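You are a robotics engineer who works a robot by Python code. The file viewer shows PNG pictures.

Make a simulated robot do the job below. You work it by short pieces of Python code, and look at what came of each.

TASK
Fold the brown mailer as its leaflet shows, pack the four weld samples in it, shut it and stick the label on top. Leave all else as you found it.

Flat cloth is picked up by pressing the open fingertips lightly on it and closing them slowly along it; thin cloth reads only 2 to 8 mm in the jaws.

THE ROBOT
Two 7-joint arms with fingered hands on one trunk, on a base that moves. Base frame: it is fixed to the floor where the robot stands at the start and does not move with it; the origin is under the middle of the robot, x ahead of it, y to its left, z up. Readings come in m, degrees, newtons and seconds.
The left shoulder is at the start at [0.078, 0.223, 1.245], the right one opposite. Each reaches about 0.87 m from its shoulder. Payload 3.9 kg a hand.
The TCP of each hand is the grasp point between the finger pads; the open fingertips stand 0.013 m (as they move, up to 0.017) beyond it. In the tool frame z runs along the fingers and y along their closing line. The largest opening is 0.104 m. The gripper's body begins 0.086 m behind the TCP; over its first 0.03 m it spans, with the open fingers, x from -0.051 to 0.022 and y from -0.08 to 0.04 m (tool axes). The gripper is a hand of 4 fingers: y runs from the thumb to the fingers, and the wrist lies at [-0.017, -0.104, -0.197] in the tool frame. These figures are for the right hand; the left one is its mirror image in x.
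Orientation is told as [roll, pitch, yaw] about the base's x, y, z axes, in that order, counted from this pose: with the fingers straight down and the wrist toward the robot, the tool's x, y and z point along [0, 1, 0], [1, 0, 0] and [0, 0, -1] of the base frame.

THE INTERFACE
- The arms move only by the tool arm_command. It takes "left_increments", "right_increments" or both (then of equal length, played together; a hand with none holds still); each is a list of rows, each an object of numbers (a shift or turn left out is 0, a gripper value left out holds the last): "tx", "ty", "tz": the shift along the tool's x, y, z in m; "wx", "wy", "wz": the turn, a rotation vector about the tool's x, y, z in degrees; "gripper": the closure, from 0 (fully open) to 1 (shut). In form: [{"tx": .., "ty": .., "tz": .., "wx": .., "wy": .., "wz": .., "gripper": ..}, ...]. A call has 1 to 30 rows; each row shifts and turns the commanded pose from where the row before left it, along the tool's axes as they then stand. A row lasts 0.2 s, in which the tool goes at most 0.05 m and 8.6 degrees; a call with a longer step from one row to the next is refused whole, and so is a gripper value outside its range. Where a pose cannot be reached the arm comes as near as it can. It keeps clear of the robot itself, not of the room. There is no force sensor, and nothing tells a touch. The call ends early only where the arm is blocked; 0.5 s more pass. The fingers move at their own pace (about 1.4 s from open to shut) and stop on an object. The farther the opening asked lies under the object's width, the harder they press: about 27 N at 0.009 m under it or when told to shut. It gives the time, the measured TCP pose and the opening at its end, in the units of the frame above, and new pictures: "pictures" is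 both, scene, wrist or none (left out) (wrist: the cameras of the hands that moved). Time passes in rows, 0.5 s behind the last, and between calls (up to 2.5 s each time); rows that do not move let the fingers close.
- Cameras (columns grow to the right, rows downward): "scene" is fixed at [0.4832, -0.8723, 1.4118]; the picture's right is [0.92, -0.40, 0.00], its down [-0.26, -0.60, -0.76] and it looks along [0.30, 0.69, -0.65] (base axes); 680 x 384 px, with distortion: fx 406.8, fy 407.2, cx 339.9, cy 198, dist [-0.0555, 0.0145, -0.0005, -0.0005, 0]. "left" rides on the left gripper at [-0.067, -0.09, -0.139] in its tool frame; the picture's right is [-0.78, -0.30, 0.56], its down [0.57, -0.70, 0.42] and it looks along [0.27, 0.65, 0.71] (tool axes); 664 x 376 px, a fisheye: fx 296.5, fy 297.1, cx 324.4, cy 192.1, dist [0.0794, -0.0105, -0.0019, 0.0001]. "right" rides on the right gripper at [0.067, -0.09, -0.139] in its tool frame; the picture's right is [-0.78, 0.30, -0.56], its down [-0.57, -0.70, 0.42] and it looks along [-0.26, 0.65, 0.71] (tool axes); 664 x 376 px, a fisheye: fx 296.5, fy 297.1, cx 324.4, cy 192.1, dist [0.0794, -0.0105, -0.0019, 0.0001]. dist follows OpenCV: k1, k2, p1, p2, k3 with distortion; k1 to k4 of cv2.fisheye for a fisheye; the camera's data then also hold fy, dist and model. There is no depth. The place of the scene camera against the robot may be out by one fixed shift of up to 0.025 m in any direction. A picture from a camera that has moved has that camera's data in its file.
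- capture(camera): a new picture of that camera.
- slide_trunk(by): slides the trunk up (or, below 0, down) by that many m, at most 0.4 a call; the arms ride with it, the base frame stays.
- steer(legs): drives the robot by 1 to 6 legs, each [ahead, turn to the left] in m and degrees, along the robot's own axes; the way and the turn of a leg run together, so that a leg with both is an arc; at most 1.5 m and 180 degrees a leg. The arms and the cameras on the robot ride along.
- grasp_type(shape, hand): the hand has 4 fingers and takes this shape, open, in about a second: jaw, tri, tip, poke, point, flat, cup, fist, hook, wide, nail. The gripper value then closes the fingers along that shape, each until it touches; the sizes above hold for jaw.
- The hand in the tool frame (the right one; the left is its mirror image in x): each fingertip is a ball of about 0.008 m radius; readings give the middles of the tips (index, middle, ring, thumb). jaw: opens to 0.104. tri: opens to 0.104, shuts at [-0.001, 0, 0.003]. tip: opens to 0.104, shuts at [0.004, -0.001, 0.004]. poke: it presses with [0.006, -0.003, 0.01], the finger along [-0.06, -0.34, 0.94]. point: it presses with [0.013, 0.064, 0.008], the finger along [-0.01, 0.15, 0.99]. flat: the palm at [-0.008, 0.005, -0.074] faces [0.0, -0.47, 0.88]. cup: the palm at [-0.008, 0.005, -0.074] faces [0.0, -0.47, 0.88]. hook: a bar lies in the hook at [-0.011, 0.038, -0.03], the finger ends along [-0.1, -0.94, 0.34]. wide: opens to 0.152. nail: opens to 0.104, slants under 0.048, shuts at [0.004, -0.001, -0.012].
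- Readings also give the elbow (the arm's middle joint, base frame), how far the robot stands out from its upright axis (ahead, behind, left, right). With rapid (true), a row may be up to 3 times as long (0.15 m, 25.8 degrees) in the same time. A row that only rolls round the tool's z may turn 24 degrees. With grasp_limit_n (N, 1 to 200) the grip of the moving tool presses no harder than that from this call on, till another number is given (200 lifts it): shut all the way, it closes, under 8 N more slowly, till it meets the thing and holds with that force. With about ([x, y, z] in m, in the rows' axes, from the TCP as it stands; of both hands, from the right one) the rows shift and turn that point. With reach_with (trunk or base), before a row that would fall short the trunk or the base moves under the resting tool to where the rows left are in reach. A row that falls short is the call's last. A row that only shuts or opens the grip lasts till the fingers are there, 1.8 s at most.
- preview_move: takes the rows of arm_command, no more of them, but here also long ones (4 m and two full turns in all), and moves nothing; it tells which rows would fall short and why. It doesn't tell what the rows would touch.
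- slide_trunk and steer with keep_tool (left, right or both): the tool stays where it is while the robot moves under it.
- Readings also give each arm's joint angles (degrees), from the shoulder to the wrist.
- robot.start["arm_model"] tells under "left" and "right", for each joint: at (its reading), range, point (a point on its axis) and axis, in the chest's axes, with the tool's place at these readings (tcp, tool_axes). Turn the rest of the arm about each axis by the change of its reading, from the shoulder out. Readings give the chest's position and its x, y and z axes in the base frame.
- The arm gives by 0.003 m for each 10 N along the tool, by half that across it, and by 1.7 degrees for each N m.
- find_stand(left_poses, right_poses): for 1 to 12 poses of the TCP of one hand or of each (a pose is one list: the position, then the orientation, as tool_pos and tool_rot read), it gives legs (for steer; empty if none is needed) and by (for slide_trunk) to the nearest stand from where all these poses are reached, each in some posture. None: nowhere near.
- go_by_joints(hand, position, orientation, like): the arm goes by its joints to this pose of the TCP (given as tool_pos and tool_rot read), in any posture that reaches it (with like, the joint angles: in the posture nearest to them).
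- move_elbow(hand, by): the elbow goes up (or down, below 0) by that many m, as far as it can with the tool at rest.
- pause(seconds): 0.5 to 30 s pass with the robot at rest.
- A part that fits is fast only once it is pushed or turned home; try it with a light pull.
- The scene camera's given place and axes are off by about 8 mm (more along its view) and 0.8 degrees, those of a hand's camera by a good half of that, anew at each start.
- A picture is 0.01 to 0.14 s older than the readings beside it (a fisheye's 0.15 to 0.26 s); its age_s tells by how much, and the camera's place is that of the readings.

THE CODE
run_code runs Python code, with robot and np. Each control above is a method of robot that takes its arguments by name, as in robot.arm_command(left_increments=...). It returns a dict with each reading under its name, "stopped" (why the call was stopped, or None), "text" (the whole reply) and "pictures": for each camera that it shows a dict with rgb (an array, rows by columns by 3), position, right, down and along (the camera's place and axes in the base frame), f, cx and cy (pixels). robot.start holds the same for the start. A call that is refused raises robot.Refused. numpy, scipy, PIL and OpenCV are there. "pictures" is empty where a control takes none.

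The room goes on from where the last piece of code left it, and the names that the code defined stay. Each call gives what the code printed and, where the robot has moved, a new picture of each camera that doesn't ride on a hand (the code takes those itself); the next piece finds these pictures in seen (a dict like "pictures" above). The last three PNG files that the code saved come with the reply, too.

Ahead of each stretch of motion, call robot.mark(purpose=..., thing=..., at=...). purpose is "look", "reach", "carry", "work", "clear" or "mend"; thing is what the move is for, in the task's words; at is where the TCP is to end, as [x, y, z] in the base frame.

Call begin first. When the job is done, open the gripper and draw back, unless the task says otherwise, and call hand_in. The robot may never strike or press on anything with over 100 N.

Request:
begin()

```text
The code runs in /workdir/runs/start0.
t: 0.0
left_tool_pos: [0.4305, -0.0819, 1.0019]
left_tool_rot: [0.0, 0.0, 0.1]
left_gripper_width: 0.1036
left_shape: jaw
left_fingertips: [[-0.0123, 0.0591, 0.0034], [0.0111, 0.0604, 0.004], [0.035, 0.06, -0.0001], [0.0002, -0.0596, 0.001]]
left_joint angles: [22.0, -4.3, -54.9, 114.8, -18.2, -110.3, 53.4]
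left_elbow: [0.1893, 0.1666, 0.9819]
right_tool_pos: [0.3837, -0.4695, 0.9542]
right_tool_rot: [0.1, 0.0, 0.0]
right_gripper_width: 0.1036
right_shape: jaw
right_fingertips: [[0.0122, 0.0597, 0.0037], [-0.0113, 0.0603, 0.0039], [-0.0351, 0.0585, -0.0002], [0.0, -0.0604, 0.0008]]
right_joint angles: [-44.1, 57.5, 29.0, 132.2, 57.8, -55.6, 12.5]
right_elbow: [-0.0742, -0.4617, 1.1455]
trunk travel left (down, up): [-0.696, 0.244]
robot x, y, heading: [-0.0027, 0.0002, 0.1]
stands out: [0.508, 0.235, 0.288, 0.533]
chest position: [-0.0004, 0.0001, 1.243]
chest axes: [[1.0, 0.0, -0.0001], [0.0, 1.0, 0.0002], [0.0001, -0.0002, 1.0]]
at 0 s; pictures: scene
```

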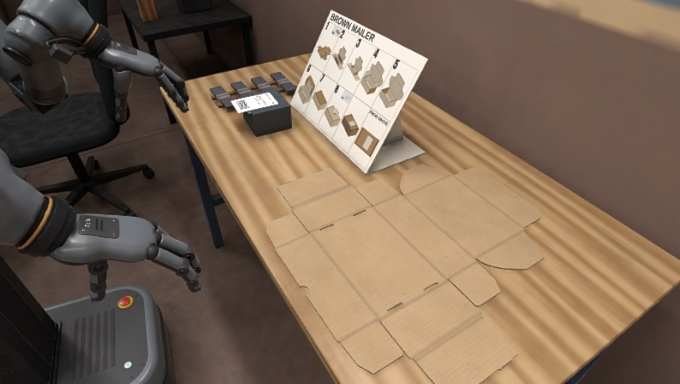

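```python
import numpy as np, cv2
from PIL import Image
print(robot.start.keys())
for k,v in robot.start.items():
    if k not in('pictures','text'): print(k,v)
print([m for m in dir(robot) if not m.startswith('_')])
P={}
for c in ['scene','left','right']:
    r=robot.capture(camera=c)
    P[c]=r['pictures'][c]
    print({k:v for k,v in P[c].items() if k!='rgb'})
Image.fromarray(P['scene']['rgb']).resize((2040,1152),Image.LANCZOS).save('s.png')
Image.fromarray(P['left']['rgb']).resize((1328,752),Image.LANCZOS).save('l.png')
Image.fromarray(P['right']['rgb']).resize((1328,752),Image.LANCZOS).save('r.png')
```

```text
dict_keys(['stopped', 'text', 't', 'left_tool_pos', 'left_tool_rot', 'left_gripper_width', 'left_shape', 'left_fingertips', 'left_joint angles', 'left_elbow', 'right_tool_pos', 'right_tool_rot', 'right_gripper_width', 'right_shape', 'right_fingertips', 'right_joint angles', 'right_elbow', 'trunk travel left (down, up)', 'robot x, y, heading', 'stands out', 'chest position', 'chest axes', 'pictures', 'arm_model'])
stopped None
t 0.0
left_tool_pos [0.4305, -0.0819, 1.0019]
left_tool_rot [0.0, 0.0, 0.1]
left_gripper_width 0.1036
left_shape jaw
left_fingertips [[-0.0123, 0.0591, 0.0034], [0.0111, 0.0604, 0.004], [0.035, 0.06, -0.0001], [0.0002, -0.0596, 0.001]]
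left_joint angles [22.0, -4.3, -54.9, 114.8, -18.2, -110.3, 53.4]
left_elbow [0.1893, 0.1666, 0.9819]
right_tool_pos [0.3837, -0.4695, 0.9542]
right_tool_rot [0.1, 0.0, 0.0]
right_gripper_width 0.1036
right_shape jaw
right_fingertips [[0.0122, 0.0597, 0.0037], [-0.0113, 0.0603, 0.0039], [-0.0351, 0.0585, -0.0002], [0.0, -0.0604, 0.0008]]
right_joint angles [-44.1, 57.5, 29.0, 132.2, 57.8, -55.6, 12.5]
right_elbow [-0.0742, -0.4617, 1.1455]
trunk travel left (down, up) [-0.696, 0.244]
robot x, y, heading [-0.0027, 0.0002, 0.1]
stands out [0.508, 0.235, 0.288, 0.533]
chest position [-0.0004, 0.0001, 1.243]
chest axes [[1.0, 0.0, -0.0001], [0.0, 1.0, 0.0002], [0.0001, -0.0002, 1.0]]
arm_model {'left': {'at': [21.96, -4.26, -54.88, 114.75, -18.22, -110.34, 53.43], 'range': [[-66.0, 170.0], [-23.0, 147.0], [-147.0, 147.0], [2.0, 144.0], [-164.0, 164.0], [-115.0, 115.0], [-172.0, 172.0]], 'point': [[0.0699, 0.1538, 0.0], [0.0776, 0.2228, 0.0015], [0.1078, 0.2146, -0.0795], [0.1908, 0.1695, -0.2609], [0.2313, 0.0739, -0.2162], [0.3258, -0.0639, -0.0442], [0.3589, -0.0639, -0.0881]], 'axis': [[0.0, -0.9554, -0.2953], [0.9274, -0.1104, 0.3573], [-0.3481, 0.0944, 0.9327], [-0.8373, -0.4788, -0.264], [-0.2371, 0.7531, -0.6137], [-0.6413, -0.5958, -0.4834], [-0.6018, -0.0002, 0.7986]], 'slides': [False, False, False, False, False, False, False], 'tcp': [0.4302, -0.0807, -0.2407], 'tool_axes': [[-0.0002, 1.0, 0.0001], [1.0, 0.0002, 0.0], [0.0, 0.0001, -1.0]]}, 'right': {'at': [-44.08, 57.48, 29.02, 132.19, 57.78, -55.57, 12.45], 'range': [[-66.0, 170.0], [-23.0, 147.0], [-147.0, 147.0], [2.0, 144.0], [-164.0, 164.0], [-115.0, 115.0], [-172.0, 172.0]], 'point': [[0.0699, -0.1533, 0.0001], [0.0556, -0.2211, 0.0056], [0.0096, -0.2888, -0.0232], [-0.0726, -0.4605, -0.0981], [0.0399, -0.4677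, -0.1069], [0.2784, -0.4866, -0.0912], [0.3115, -0.4866, -0.1351]], 'axis': [[0.0, -0.9553, 0.2957], [-0.7184, 0.2057, 0.6645], [-0.5306, -0.7798, -0.3322], [0.0448, -0.4172, 0.9077], [0.9835, 0.1778, 0.0332], [0.1722, -0.9764, 0.13], [0.6019, -0.0002, -0.7986]], 'slides': [False, False, False, False, False, False, False], 'tcp': [0.3829, -0.4698, -0.2878], 'tool_axes': [[0.0, 1.0, -0.0002], [1.0, 0.0, 0.0001], [0.0001, -0.0002, -1.0]]}}
['Refused', 'start']
{'position': array([ 0.4832, -0.8723,  1.4118]), 'right': array([ 0.9175, -0.3979,  0.    ]), 'down': array([-0.2598, -0.5991, -0.7574]), 'along': array([ 0.3013,  0.6948, -0.653 ]), 'f': 406.8, 'cx': 339.9, 'cy': 198.0, 'fy': 407.2, 'dist': array([-0.0555,  0.0145, -0.0005, -0.0005,  0.    ]), 'model': 'radial', 'age_s': 0.089}
{'position': array([ 0.3416, -0.1491,  1.1412]), 'right': array([-0.2961, -0.7747, -0.5587]), 'down': array([-0.7015,  0.5734, -0.4233]), 'along': array([ 0.6483,  0.2666, -0.7132]), 'f': 296.5, 'cx': 324.4, 'cy': 192.1, 'fy': 297.1, 'dist': array([ 0.0794, -0.0105, -0.0019,  0.0001]), 'model': 'fisheye', 'age_s': 0.23}
{'position': array([ 0.2922, -0.4029,  1.0944]), 'right': array([ 0.296 , -0.7751,  0.5583]), 'down': array([-0.7016, -0.573 , -0.4235]), 'along': array([ 0.6481, -0.2664, -0.7134]), 'f': 296.5, 'cx': 324.4, 'cy': 192.1, 'fy': 297.1, 'dist': array([ 0.0794, -0.0105, -0.0019,  0.0001]), 'model': 'fisheye', 'age_s': 0.18}
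at 0 s; pictures: l.png, r.png
```

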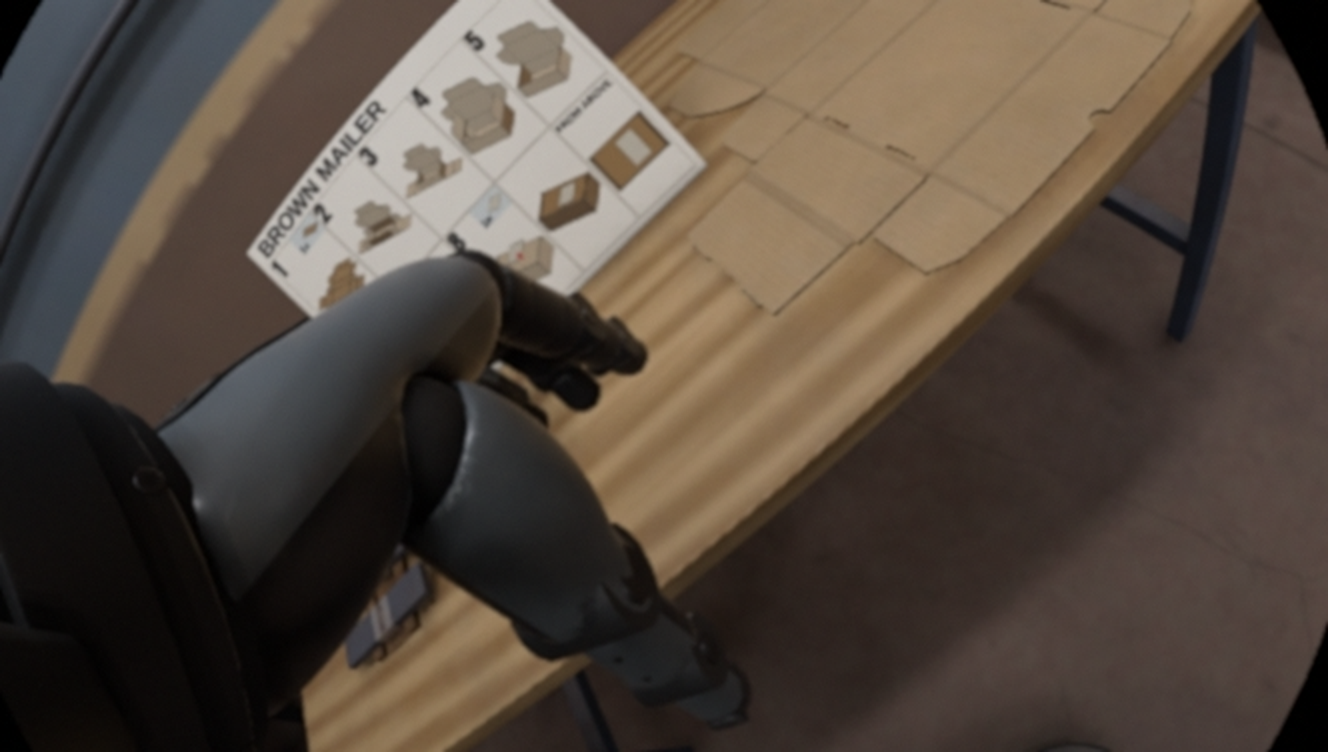

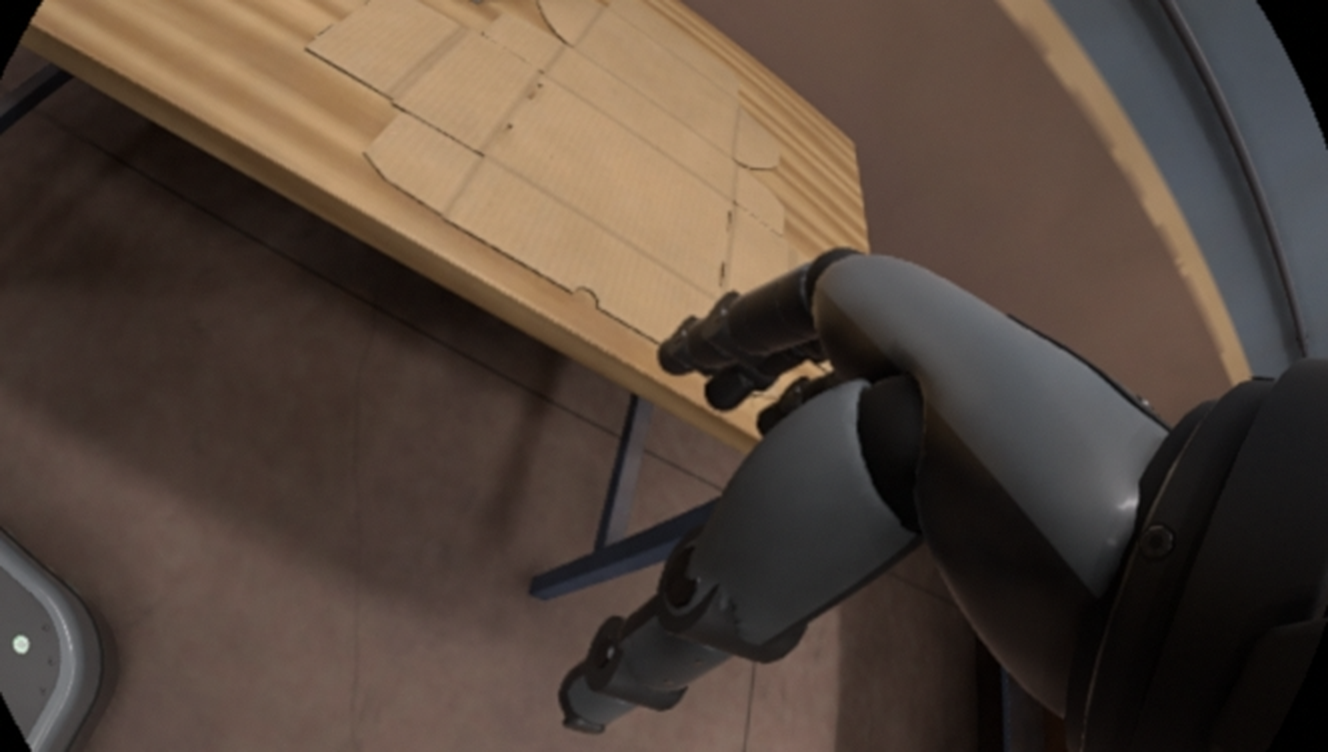

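View /workdir/runs/start0/s.png

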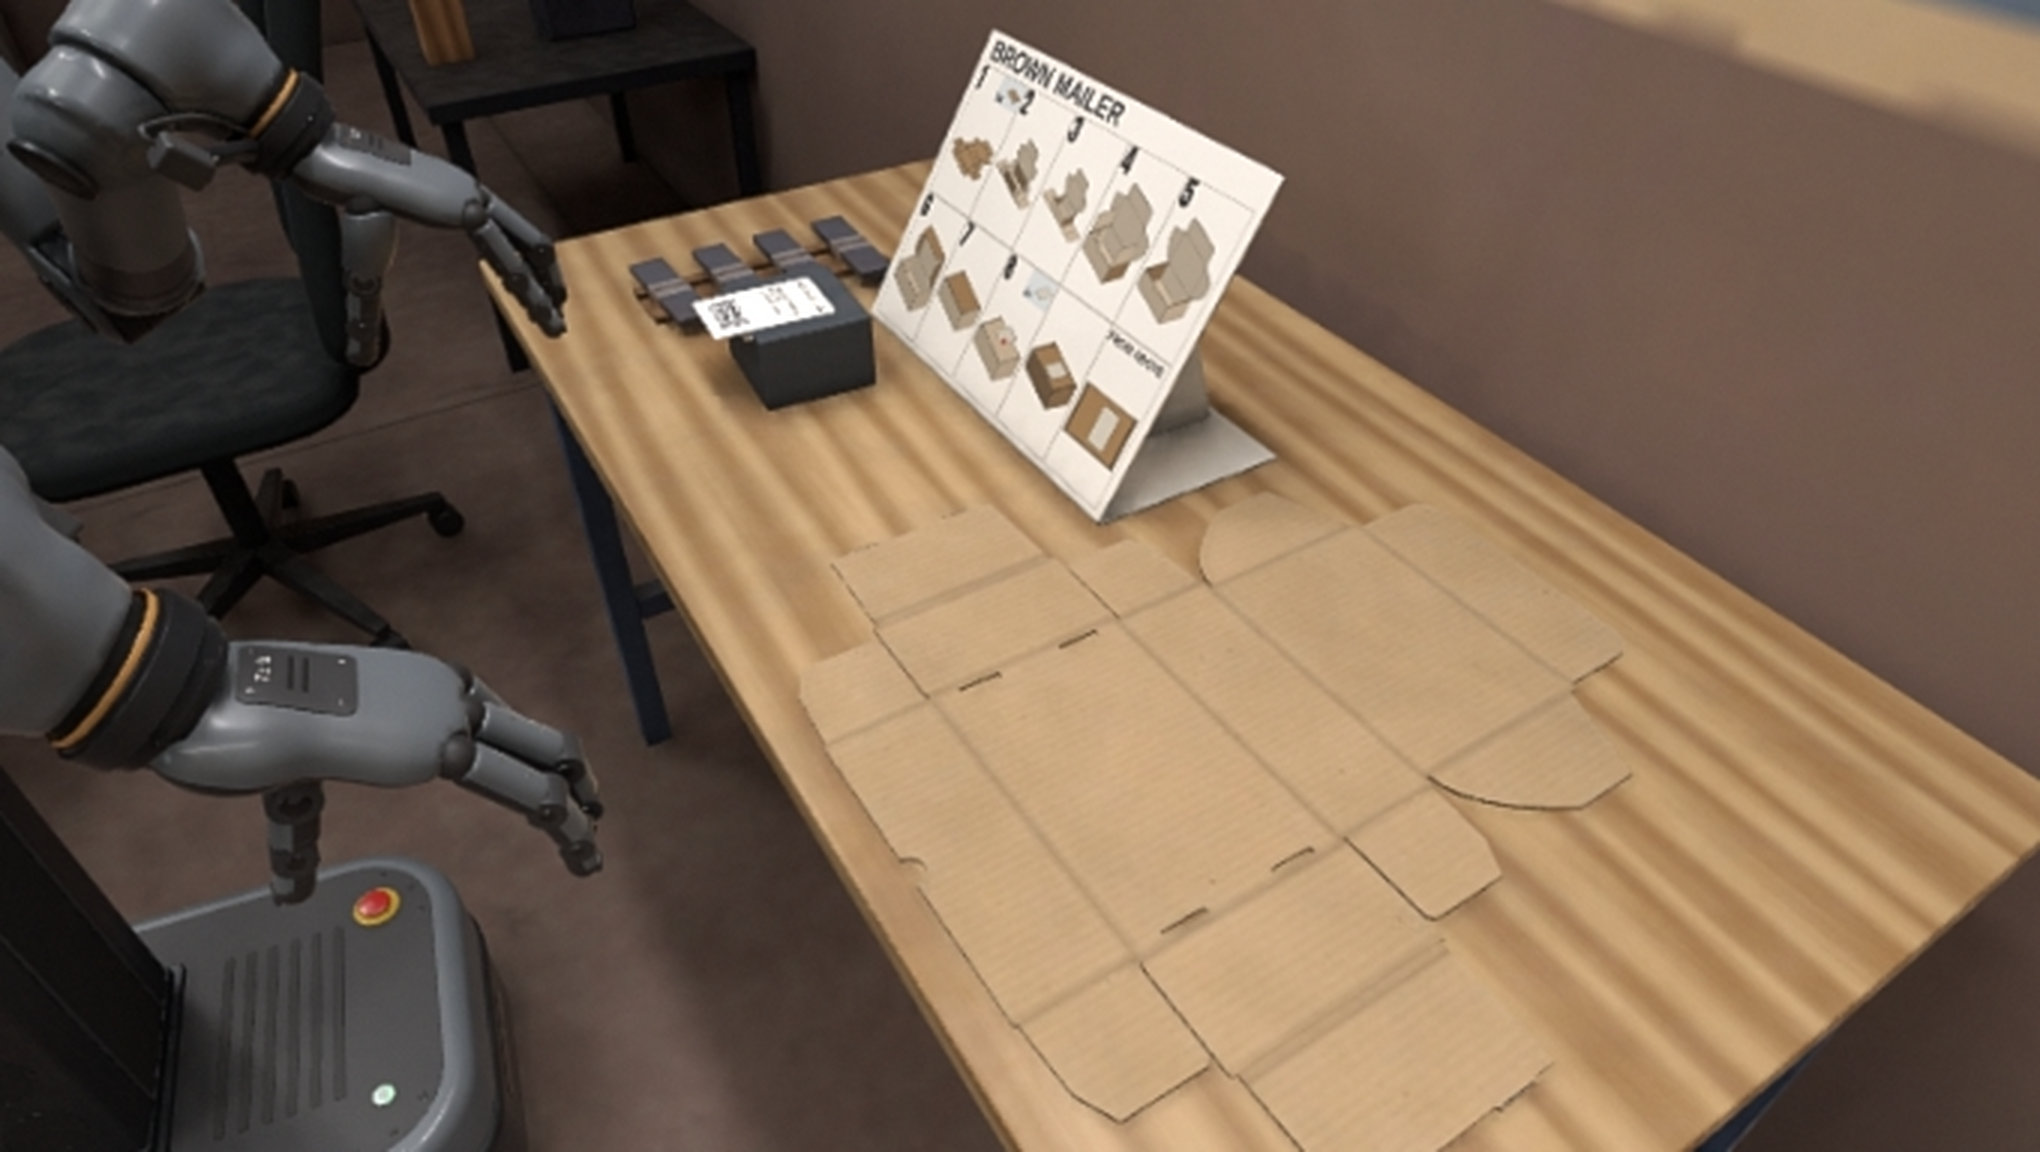

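```python
def grab(c,n=1):
    ims=[];
    for i in range(n):
        p=robot.capture(camera=c)['pictures'][c]; ims.append(p['rgb'].astype(np.float32))
    p=dict(p); p['rgb']=np.mean(ims,0); return p
def K(p): return np.array([[p['f'],0,p['cx']],[0,p['fy'],p['cy']],[0,0,1.]])
def Rc(p): return np.array([p['right'],p['down'],p['along']])
def proj(p,X):
    X=np.asarray(X,float).reshape(-1,3); Y=(X-p['position'])@Rc(p).T
    if p['model']=='fisheye':
        r=np.hypot(Y[:,0],Y[:,1]); th=np.arctan2(r,Y[:,2]); k=p['dist']
        td=th*(1+k[0]*th**2+k[1]*th**4+k[2]*th**6+k[3]*th**8); s=td/np.maximum(r,1e-9)
        return np.c_[p['f']*Y[:,0]*s+p['cx'],p['fy']*Y[:,1]*s+p['cy']]
    x=Y[:,0]/Y[:,2];y=Y[:,1]/Y[:,2];k1,k2,p1,p2,k3=p['dist'];r2=x*x+y*y;d=1+k1*r2+k2*r2**2+k3*r2**3
    return np.c_[p['f']*(x*d+2*p1*x*y+p2*(r2+2*x*x))+p['cx'],p['fy']*(y*d+p1*(r2+2*y*y)+2*p2*x*y)+p['cy']]
def ray(p,uv):
    uv=np.asarray(uv,float).reshape(-1,1,2)
    if p['model']=='fisheye':
        a=(uv[:,0,0]-p['cx'])/p['f'];b=(uv[:,0,1]-p['cy'])/p['fy'];td=np.hypot(a,b);th=td.copy();k=p['dist']
        for i in range(30): th=td/(1+k[0]*th**2+k[1]*th**4+k[2]*th**6+k[3]*th**8)
        s=np.sin(th)/np.maximum(td,1e-9); d=np.c_[a*s,b*s,np.cos(th)]
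    else:
        n=cv2.undistortPoints(uv,K(p),np.array(p['dist'])).reshape(-1,2); d=np.c_[n,np.ones(len(n))]
    d=d@Rc(p); return d/np.linalg.norm(d,axis=1,keepdims=True)
def onz(p,uv,z):
    d=ray(p,uv); t=(z-p['position'][2])/d[:,2]; return p['position']+d*t[:,None]
def tri(obs):
    A=np.zeros((3,3));b=np.zeros(3)
    for p,uv in obs:
        d=ray(p,uv)[0];M=np.eye(3)-np.outer(d,d);A+=M;b+=M@p['position']
    X=np.linalg.solve(A,b); return X,[np.round(proj(p,X)[0]-uv,1) for p,uv in obs]
def save(a,n,s=1):
    a=np.clip(a,0,255).astype(np.uint8); im=Image.fromarray(a)
    if s!=1: im=im.resize((int(im.width*s),int(im.height*s)),Image.BICUBIC)
    im.save(n)
def plane_view(p,O,U,V,w,h):
    uu,vv=np.meshgrid((np.arange(w)+.5)/w,(np.arange(h)+.5)/h)
    X=np.asarray(O)+uu[...,None]*np.asarray(U)+vv[...,None]*np.asarray(V)
    m=proj(p,X.reshape(-1,3)).reshape(h,w,2).astype(np.float32)
    return cv2.remap(p['rgb'].astype(np.float32),m[...,0],m[...,1],cv2.INTER_CUBIC)
S0=grab('scene',12);L0=grab('left',12);R0=grab('right',12)
# leaflet corners
for nm,s,l in [('TL',(994/3,30/3),(247/2,253/2)),('BR',(1099/3,519/3),(706/2,164/2))]:
    print(nm,tri([(S0,np.array(s)-.33),(L0,np.array(l)-.25)]))
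# blank corners
for nm,s,l,r in [('A',(833,566),(776,314),(306,49)),('floorFL',(929,697),(927,176),(484,154)),('floorBL',(1117,619),(810,115),(545,70)),('lidBL',(1211,586),(764,91),(572,46)),('ear',(806,665),(876,238),(398,112))]:
    o=[(S0,np.array(s)/3-.33),(L0,np.array(l)/2-.25),(R0,np.array(r)/2-.25)]
    print(nm,tri(o),tri(o[1:]))
src=np.float32([[994,30],[1284,177],[1099,519],[874,313]])/3-.33
H=cv2.getPerspectiveTransform(src,np.float32([[0,0],[1500,0],[1500,1000],[0,1000]]))
save(cv2.warpPerspective(S0['rgb'],H,(1500,1000),flags=cv2.INTER_CUBIC),'leaf.png')
```

```text
TL (array([0.95442315, 0.27456805, 1.05347431]), [array([0.6, 3.4]), array([-4., -1.])])
BR (array([ 0.85777278, -0.16482638,  0.79771394]), [array([-1. ,  2.6]), array([-3. , -1.7])])
A (array([ 0.64182696, -0.13877706,  0.79239099]), [array([0.7, 4.8]), array([ 0.7, -2. ]), array([-3.6, -7. ])]) (array([ 0.66023932, -0.13522928,  0.76831491]), [array([-0.1, -0.1]), array([-0.1,  0.1])])
floorFL (array([ 0.66265963, -0.3029161 ,  0.79269573]), [array([1.1, 4.7]), array([ 2.6, -3.1]), array([-5.3, -7.2])]) (array([ 0.68915469, -0.30903837,  0.7637151 ]), [array([-0.3, -0.8]), array([-0.7,  0.5])])
floorBL (array([ 0.82064072, -0.27997086,  0.79159346]), [array([0.6, 4.1]), array([ 0.5, -2.9]), array([-3.5, -4.3])]) (array([ 0.84718368, -0.28368702,  0.77039548]), [array([-0.5, -1.2]), array([-1. ,  0.8])])
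lidBL (array([ 0.90793446, -0.27197091,  0.78781058]), [array([0.9, 4.1]), array([ 1.1, -2.2]), array([-3. , -4.7])]) (array([ 0.94547254, -0.2755226 ,  0.76278932]), [array([-0.2, -0.5]), array([-0.4,  0.3])])
ear (array([ 0.60716514, -0.24170389,  0.81462696]), [array([ 7.2, -3.5]), array([14.7, -0.6]), array([-10.9,  -5.6])]) (array([ 0.65938901, -0.23656739,  0.77184344]), [array([-0.1, -0.2]), array([-0.2,  0.2])])
at 0 s; pictures: leaf.png
```

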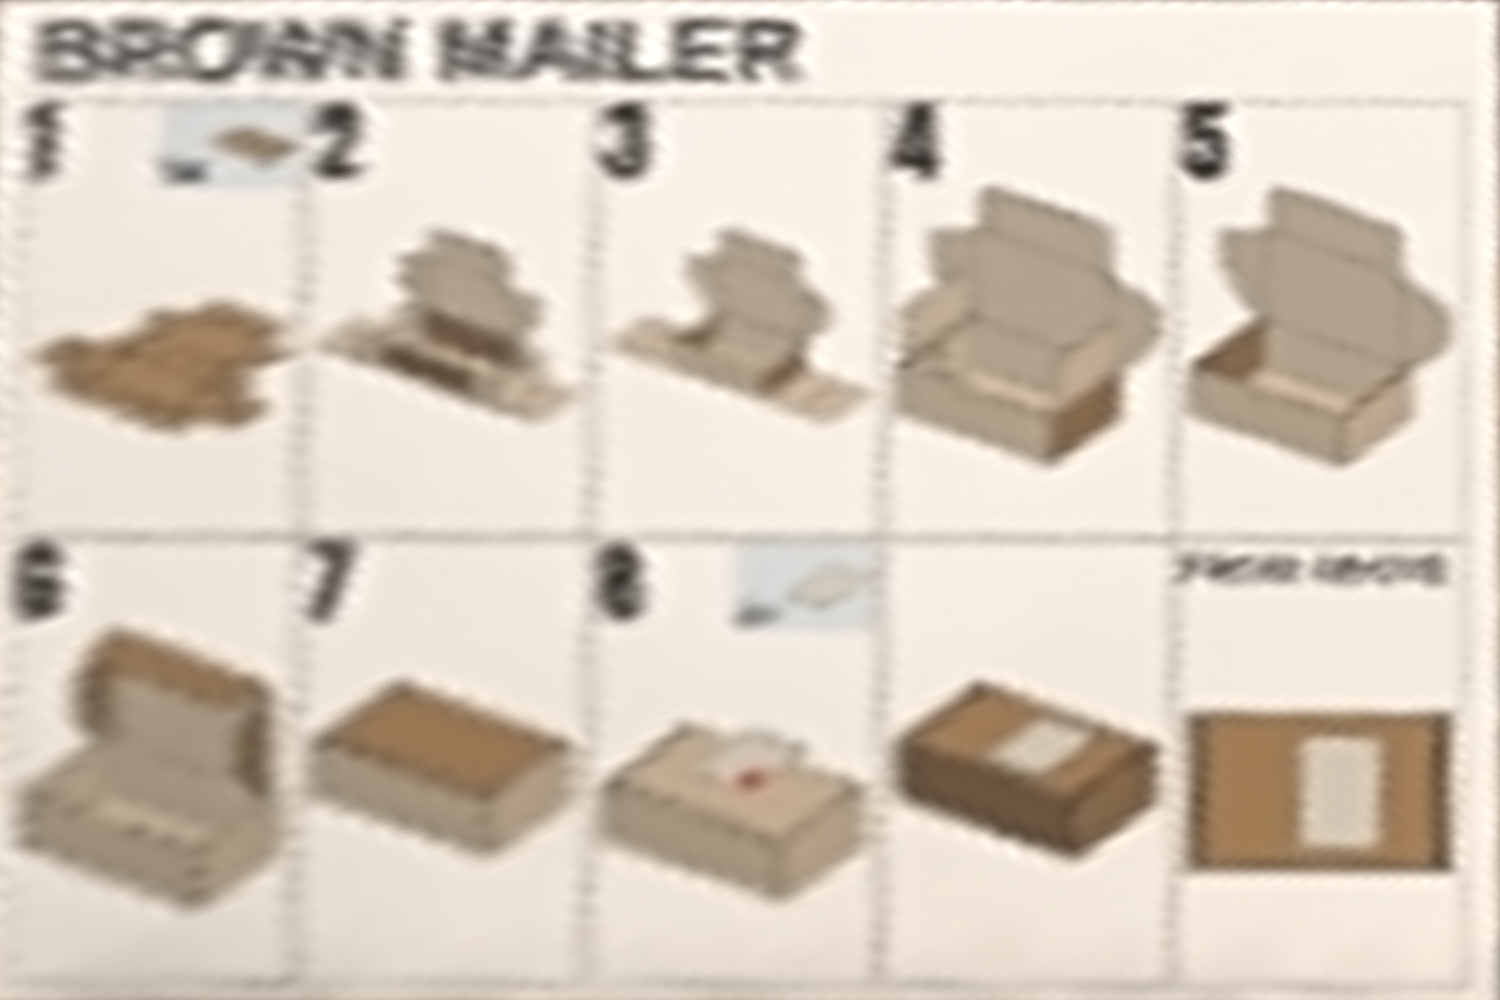

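```python
def top(p,z,x0=0.5,x1=1.3,y0=-0.9,y1=0.0,s=1500):
    # picture up = +x, left=+y
    return plane_view(p,[x1,y1,z],[0,y0-y1,0],[x0-x1,0,0],int((y1-y0)*s),int((x1-x0)*s))
save(top(S0,0.765),'a.png');save(top(L0,0.765),'b.png');save(top(R0,0.765),'c.png')
```

```text
at 0 s; pictures: a.png, b.png, c.png
```

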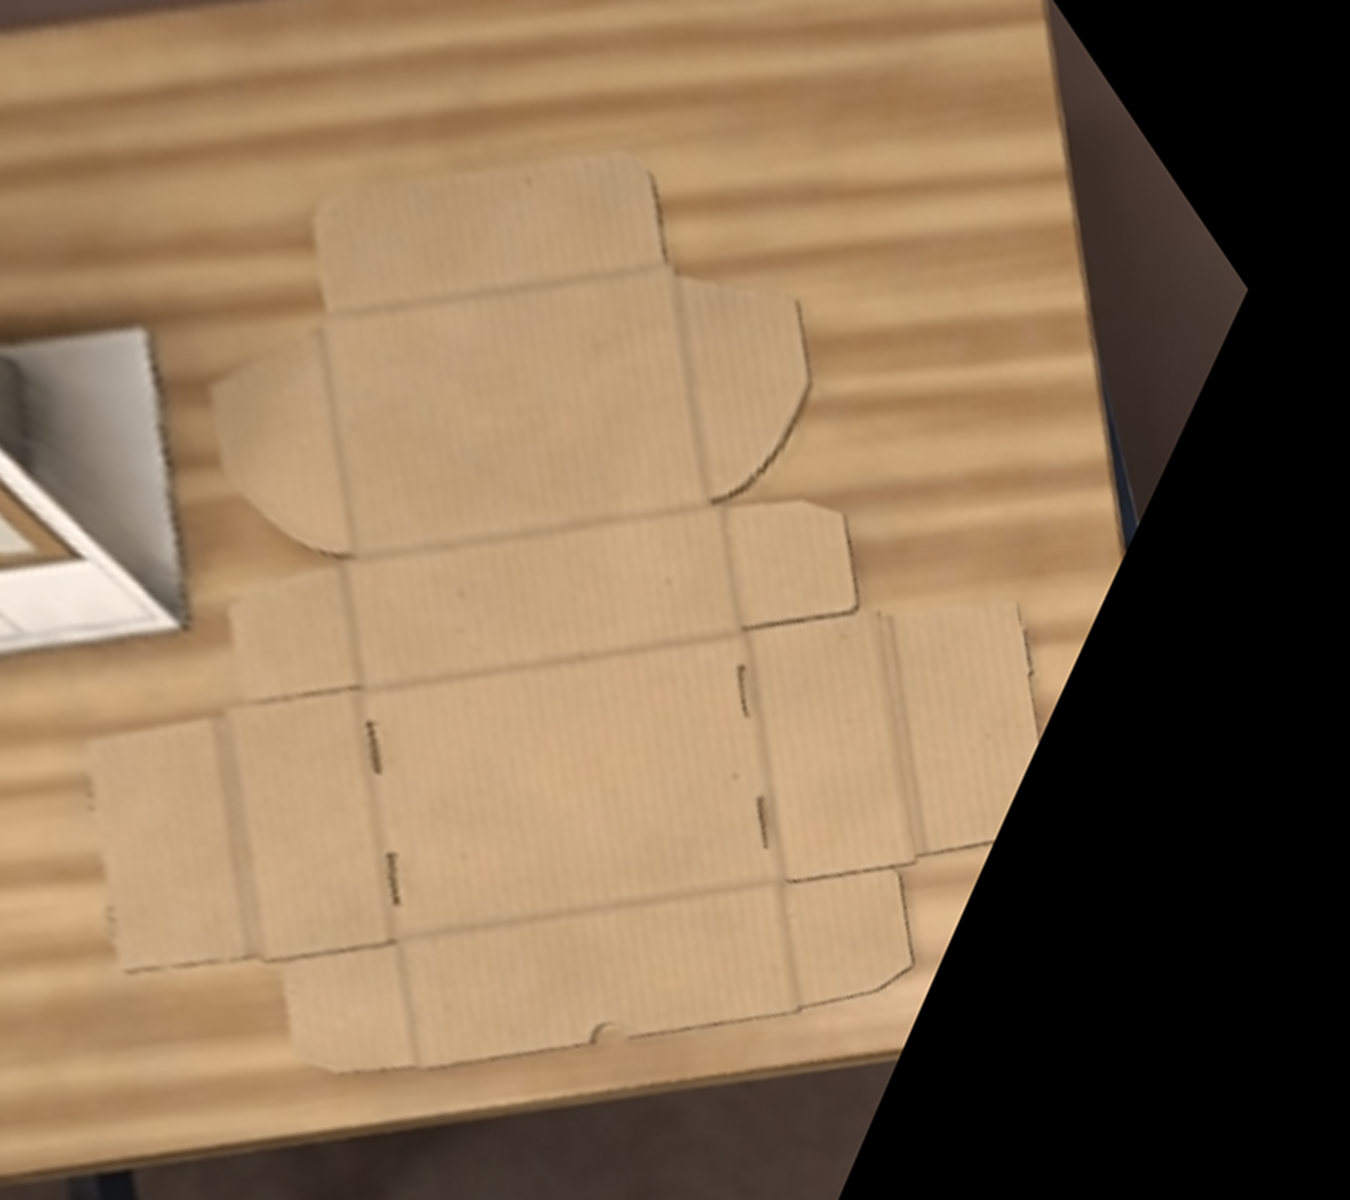

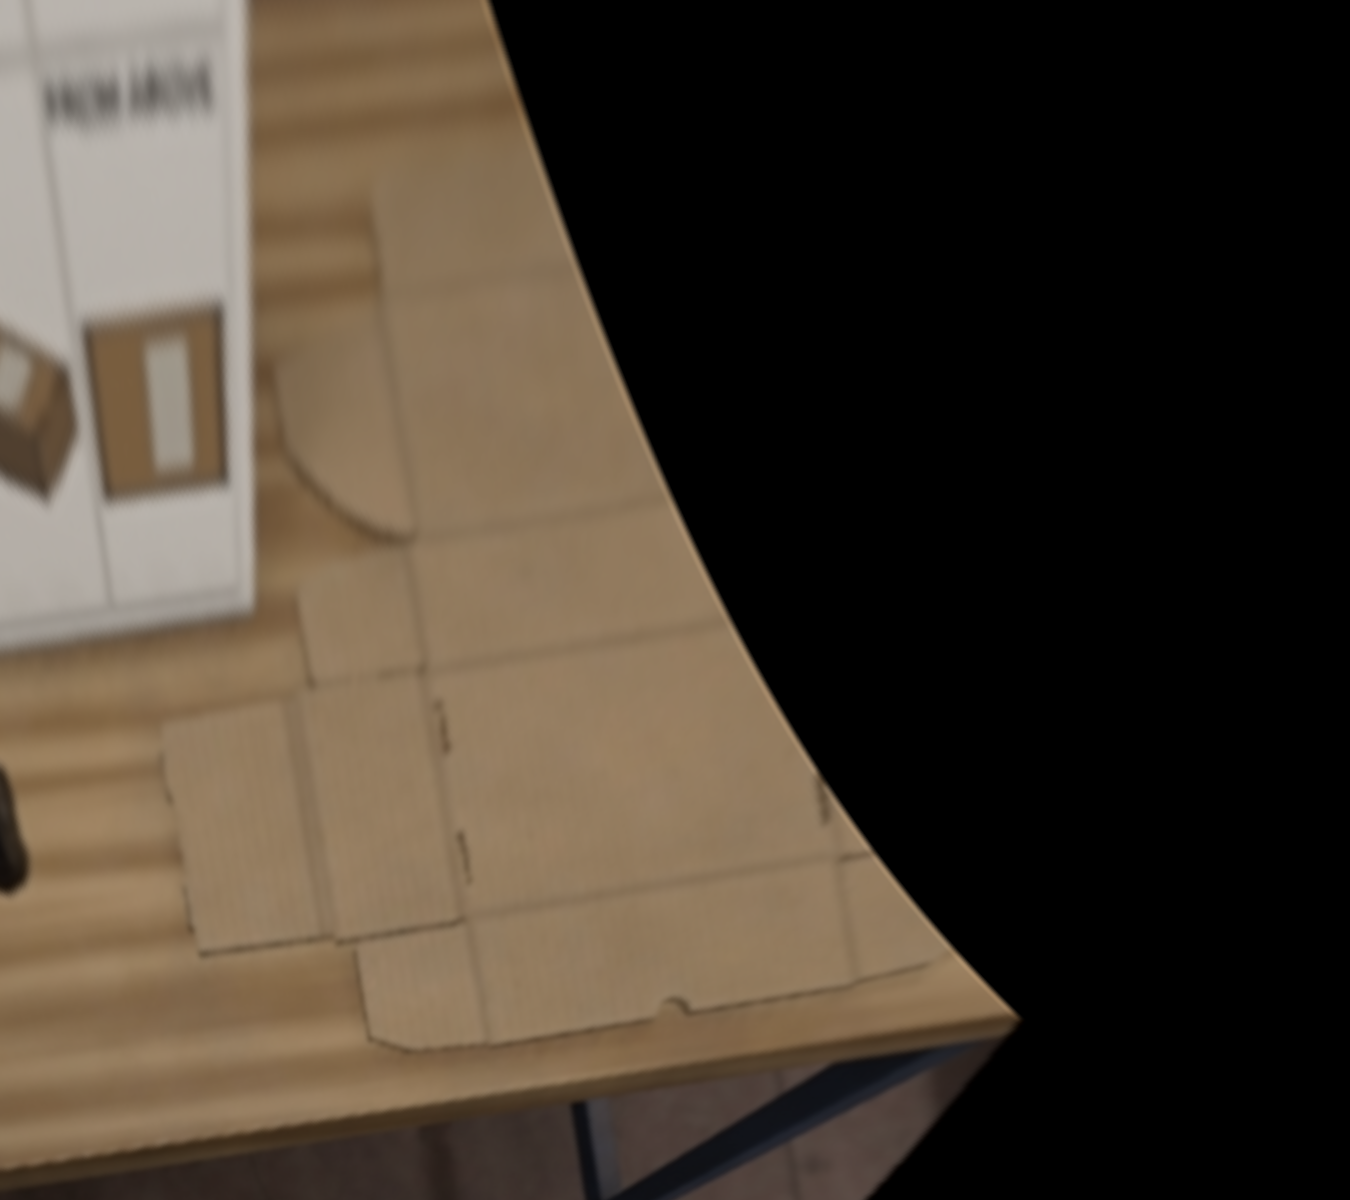

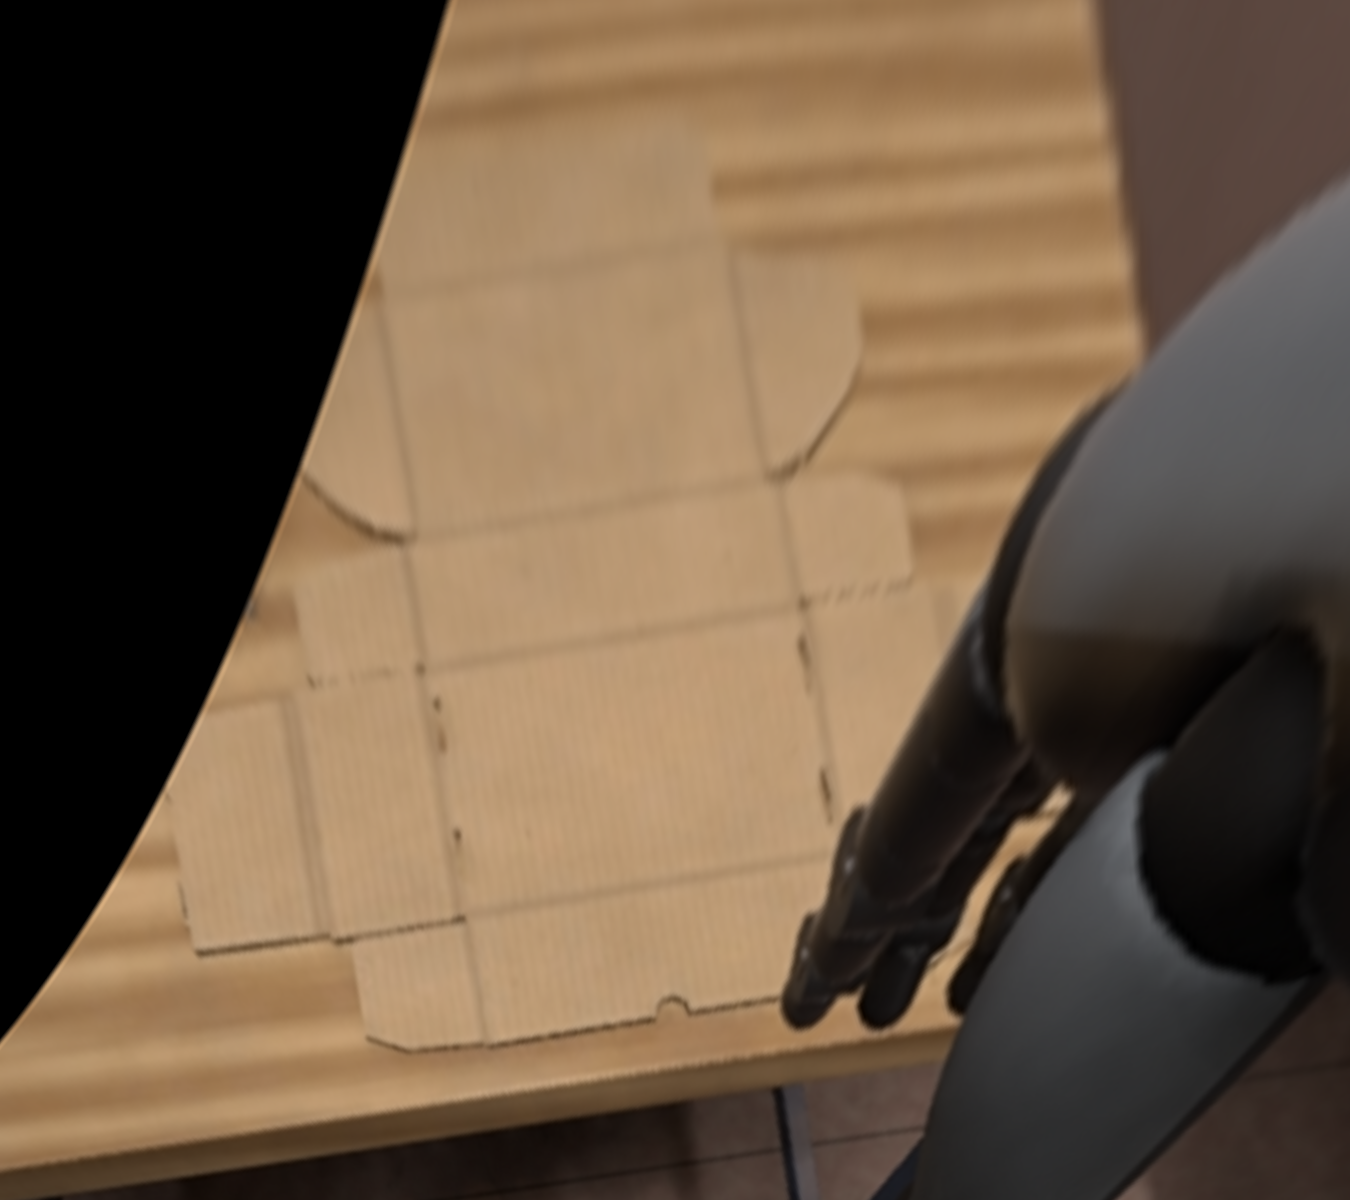

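```python
def crop(p,x0,y0,x1,y1,s):
    a=p['rgb'][y0:y1,x0:x1].astype(np.float32)
    return cv2.resize(a,None,fx=s,fy=s,interpolation=cv2.INTER_CUBIC)
from scipy.spatial.transform import Rotation as Ro
R00=np.array([[0,1,0],[1,0,0],[0,0,-1.]]).T
def rpy2R(r): return Ro.from_euler('xyz',r,degrees=True).as_matrix()@R00
def R2rpy(R): return Ro.from_matrix(R@R00.T).as_euler('xyz',degrees=True)
st=robot.start
def tips(st,h):
    R=rpy2R(st[h+'_tool_rot']); return np.array(st[h+'_tool_pos'])+np.array(st[h+'_fingertips'])@R.T
def marked(p,X,box,s,gam=0.6):
    a=crop(p,*box,s); a=255*(np.clip(a,0,255)/255)**gam; a=np.ascontiguousarray(a.astype(np.uint8))
    for q,x in zip(proj(p,X),X):
        r=0.008/np.linalg.norm(x-p['position'])*p['f']*s
        c=((q-np.array(box[:2])+.5)*s-.5)
        cv2.circle(a,(int(c[0]),int(c[1])),int(r),(255,0,0),1)
    return a
T=np.vstack([tips(st,'left'),tips(st,'right')])
save(marked(S0,T,(60,20,240,320),5),'a.png')
save(marked(L0,tips(st,'left'),(200,100,420,376),4),'b.png')
save(marked(R0,tips(st,'right'),(250,100,470,376),4),'c.png')
```

```text
at 0 s; pictures: a.png, b.png, c.png
```

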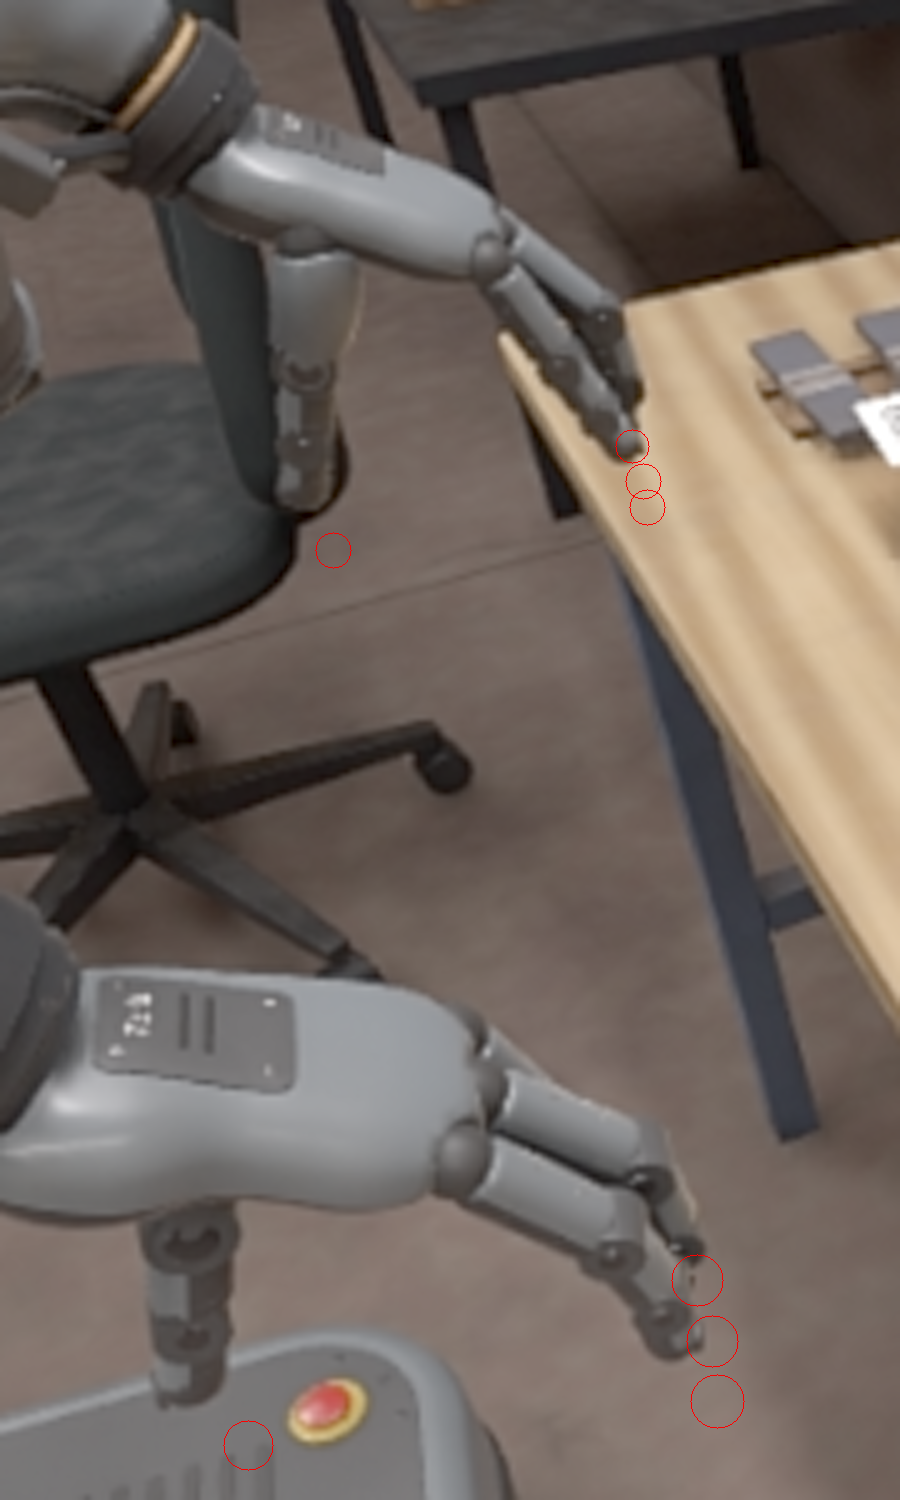

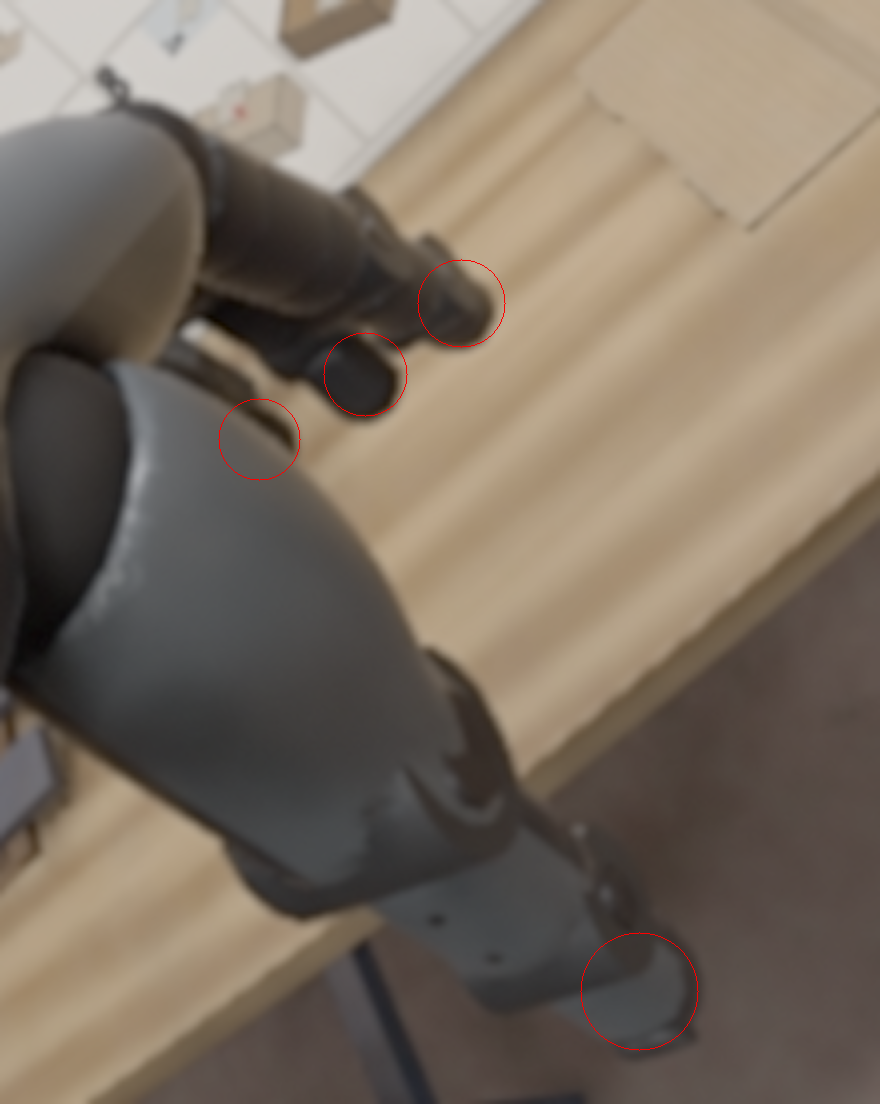

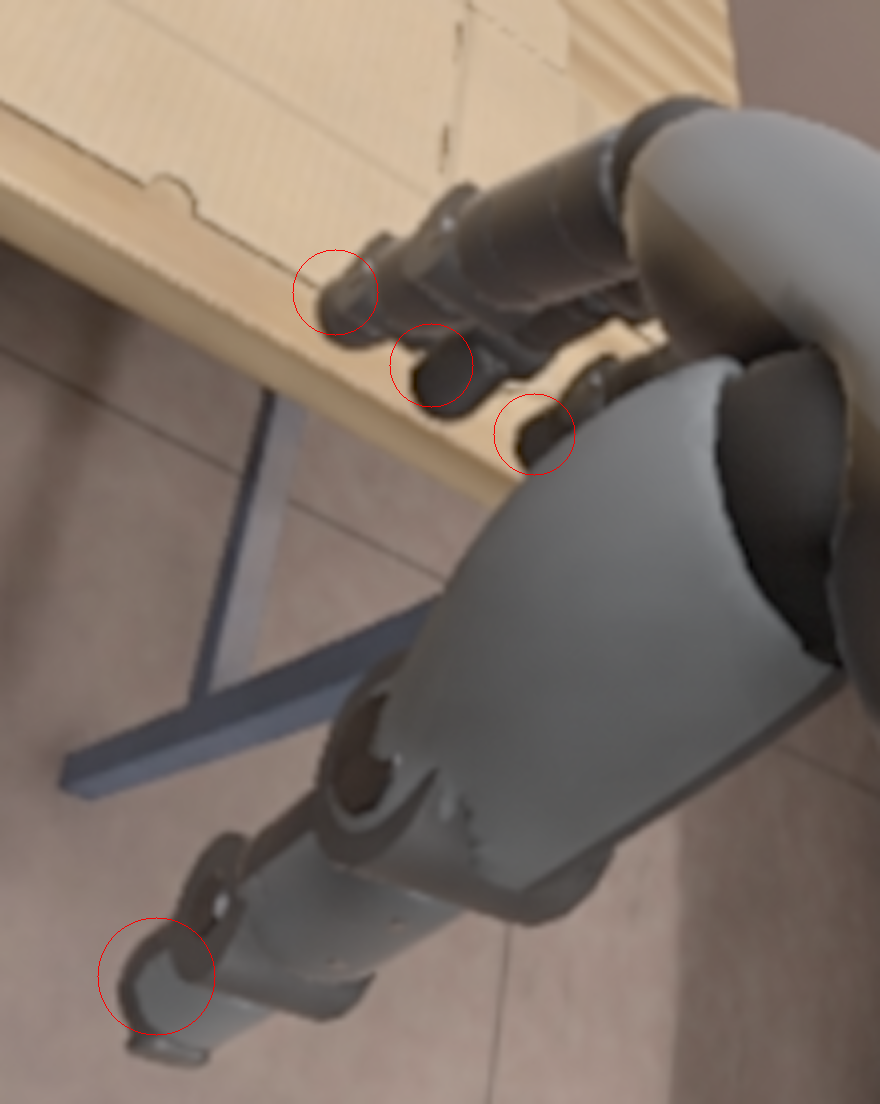

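```python
from scipy.optimize import least_squares
def topxy(px,z=0.765,x1=1.3,y1=0.0,s=1500): return np.array([x1-(px[1]+.5)/s,y1-(px[0]+.5)/s,z])
def corr(p,c):
    # c: 3 rot (deg, camera axes), 3 shift (camera axes)
    q=dict(p); R=Rc(p).T; R2=R@Ro.from_rotvec(c[:3],degrees=True).as_matrix()
    q['right'],q['down'],q['along']=R2.T; q['position']=np.array(p['position'])+R@c[3:6]; return q
man={'sLB1':[(370,722),(440,699),(436,699)],'sLB2':[(378,773),(447,752),(443,751)],
'sLF1':[(391,853),(461,831),(457,830)],'sLF2':[(397,905),(469,884),None],
'sRB1':[(741,665),None,(801,637)],'sRB2':[(746,716),None,(807,690)],
'sRF1':[(760,797),None,(824,768)],'sRF2':[(766,848),(827,824),(831,821)],
'BL':[(362,689),(424,668),(420,668)],'FL':[(397,941),(464,918),(463,917)],'FR':[(785,880),(838,859),None],'BR':[(746,629),None,(802,603)],
'notch':[(608,1022),(672,998),(672,996)],'innerLF':[(125,971),(200,955),(196,953)],
'ftL':[(418,1067),(491,1045),(488,1046)],'ftR':[(799,1010),(856,983),None],
'lidL':[(350,558),(413,540),(410,540)],'lidR':[(715,503),None,(770,477)],
'earLF':[(335,1072),(412,1051),(410,1051)],'tuckR':[(668,263),None,(722,240)],'tuckL':[(328,318),(388,292),(385,295)]}
cams0=[S0,L0,R0]
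obs=[]
for k,v in man.items():
    for i,px in enumerate(v):
        if px: obs.append((k,i,proj(cams0[i],topxy(px))[0]))
def cp(box,s,px): return np.array(box[:2])+(np.array(px)+.5)/s-.5
TL=tips(st,'left');TR=tips(st,'right')
fobs=[(0,TL[3],cp((60,20),5,(305,488))),(0,TL[0],cp((60,20),5,(625,440))),(0,TR[3],cp((60,20),5,(190,1380))),(0,TR[2],cp((60,20),5,(672,1335))),
(1,TL[0],cp((200,100),4,(455,308))),(1,TL[1],cp((200,100),4,(360,378))),(1,TL[3],cp((200,100),4,(640,990))),
(2,TR[0],cp((250,100),4,(352,308))),(2,TR[1],cp((250,100),4,(447,380))),(2,TR[3],cp((250,100),4,(172,990)))]
names=list(man)
def res(x):
    cs=[corr(cams0[i],x[6*i:6*i+6]) for i in range(3)]; z=x[18]; XY=x[19:].reshape(-1,2); r=[]
    for k,i,uv in obs: r+=list((proj(cs[i],[*XY[names.index(k)],z])[0]-uv)/0.5)
    for i,X,uv in fobs: r+=list((proj(cs[i],X)[0]-uv)/1.5)
    r+=list(x[0:3]/0.6)+list(x[3:6]/0.017)
    for i in(1,2): r+=list(x[6*i:6*i+3]/0.35)+list(x[6*i+3:6*i+6]/0.003)
    return np.array(r)
x0=np.r_[np.zeros(18),0.765,np.array([topxy(v[0])[:2] for v in man.values()]).ravel()]
s=least_squares(res,x0); x=s.x
np.set_printoptions(precision=4,suppress=True,linewidth=160)
print(x[:18].reshape(3,6),x[18],np.sqrt(np.mean(s.fun**2)))
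cov=np.linalg.inv(s.jac.T@s.jac);print(np.sqrt(np.diag(cov))[:21])
for k,xy in zip(names,x[19:].reshape(-1,2)):print(k,xy)
print(s.fun[-38:])
CC={'scene':x[0:6].copy(),'left':x[6:12].copy(),'right':x[12:18].copy()}
PTS=dict(zip(names,x[19:].reshape(-1,2))); ZB=x[18]
```

```text
[[-0.2526 -0.0342 -0.781   0.0093  0.0147  0.0086]
 [-0.0093  0.7579  0.0296 -0.0017 -0.0009 -0.0023]
 [ 0.0548 -0.1426  0.1061 -0.002  -0.0027 -0.0012]] 0.7824239015597757 0.5802514334713713
[0.2503 0.2494 0.1552 0.0037 0.0037 0.0044 0.1674 0.1725 0.1319 0.0008 0.0009 0.0013 0.1585 0.1602 0.1336 0.0008 0.0009 0.0012 0.0019 0.0031 0.0013]
sLB1 [ 0.8063 -0.2921]
sLB2 [ 0.7738 -0.2968]
sLF1 [ 0.7237 -0.3056]
sLF2 [ 0.6904 -0.3107]
sRB1 [ 0.8449 -0.5227]
sRB2 [ 0.8124 -0.5265]
sRF1 [ 0.7615 -0.5365]
sRF2 [ 0.729  -0.5411]
BL [ 0.827  -0.2829]
FL [ 0.6689 -0.3087]
FR [ 0.7089 -0.5513]
BR [ 0.8679 -0.5247]
notch [ 0.6185 -0.4418]
innerLF [ 0.6464 -0.1396]
ftL [ 0.5882 -0.3249]
ftR [ 0.6277 -0.5615]
lidL [ 0.9086 -0.2761]
lidR [ 0.9476 -0.5042]
earLF [ 0.5847 -0.2747]
tuckR [ 1.0993 -0.4733]
tuckL [ 1.0615 -0.2602]
[ 0.0492 -0.3299 -0.1971  0.8937  0.1659 -1.0481 -0.6543 -0.0812  0.0932  0.1523 -0.0307  0.2287 -0.5878 -0.3865 -0.5205  0.1414 -0.4737  0.081   0.9665
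  0.2951 -0.421  -0.057  -1.3017  0.5469  0.8647  0.5087 -0.0266  2.1655  0.0845 -0.5575 -0.3005 -0.7587  0.1565 -0.4075  0.303  -0.6607 -0.889  -0.3947]
at 0 s; pictures: none, as the robot has not moved
```

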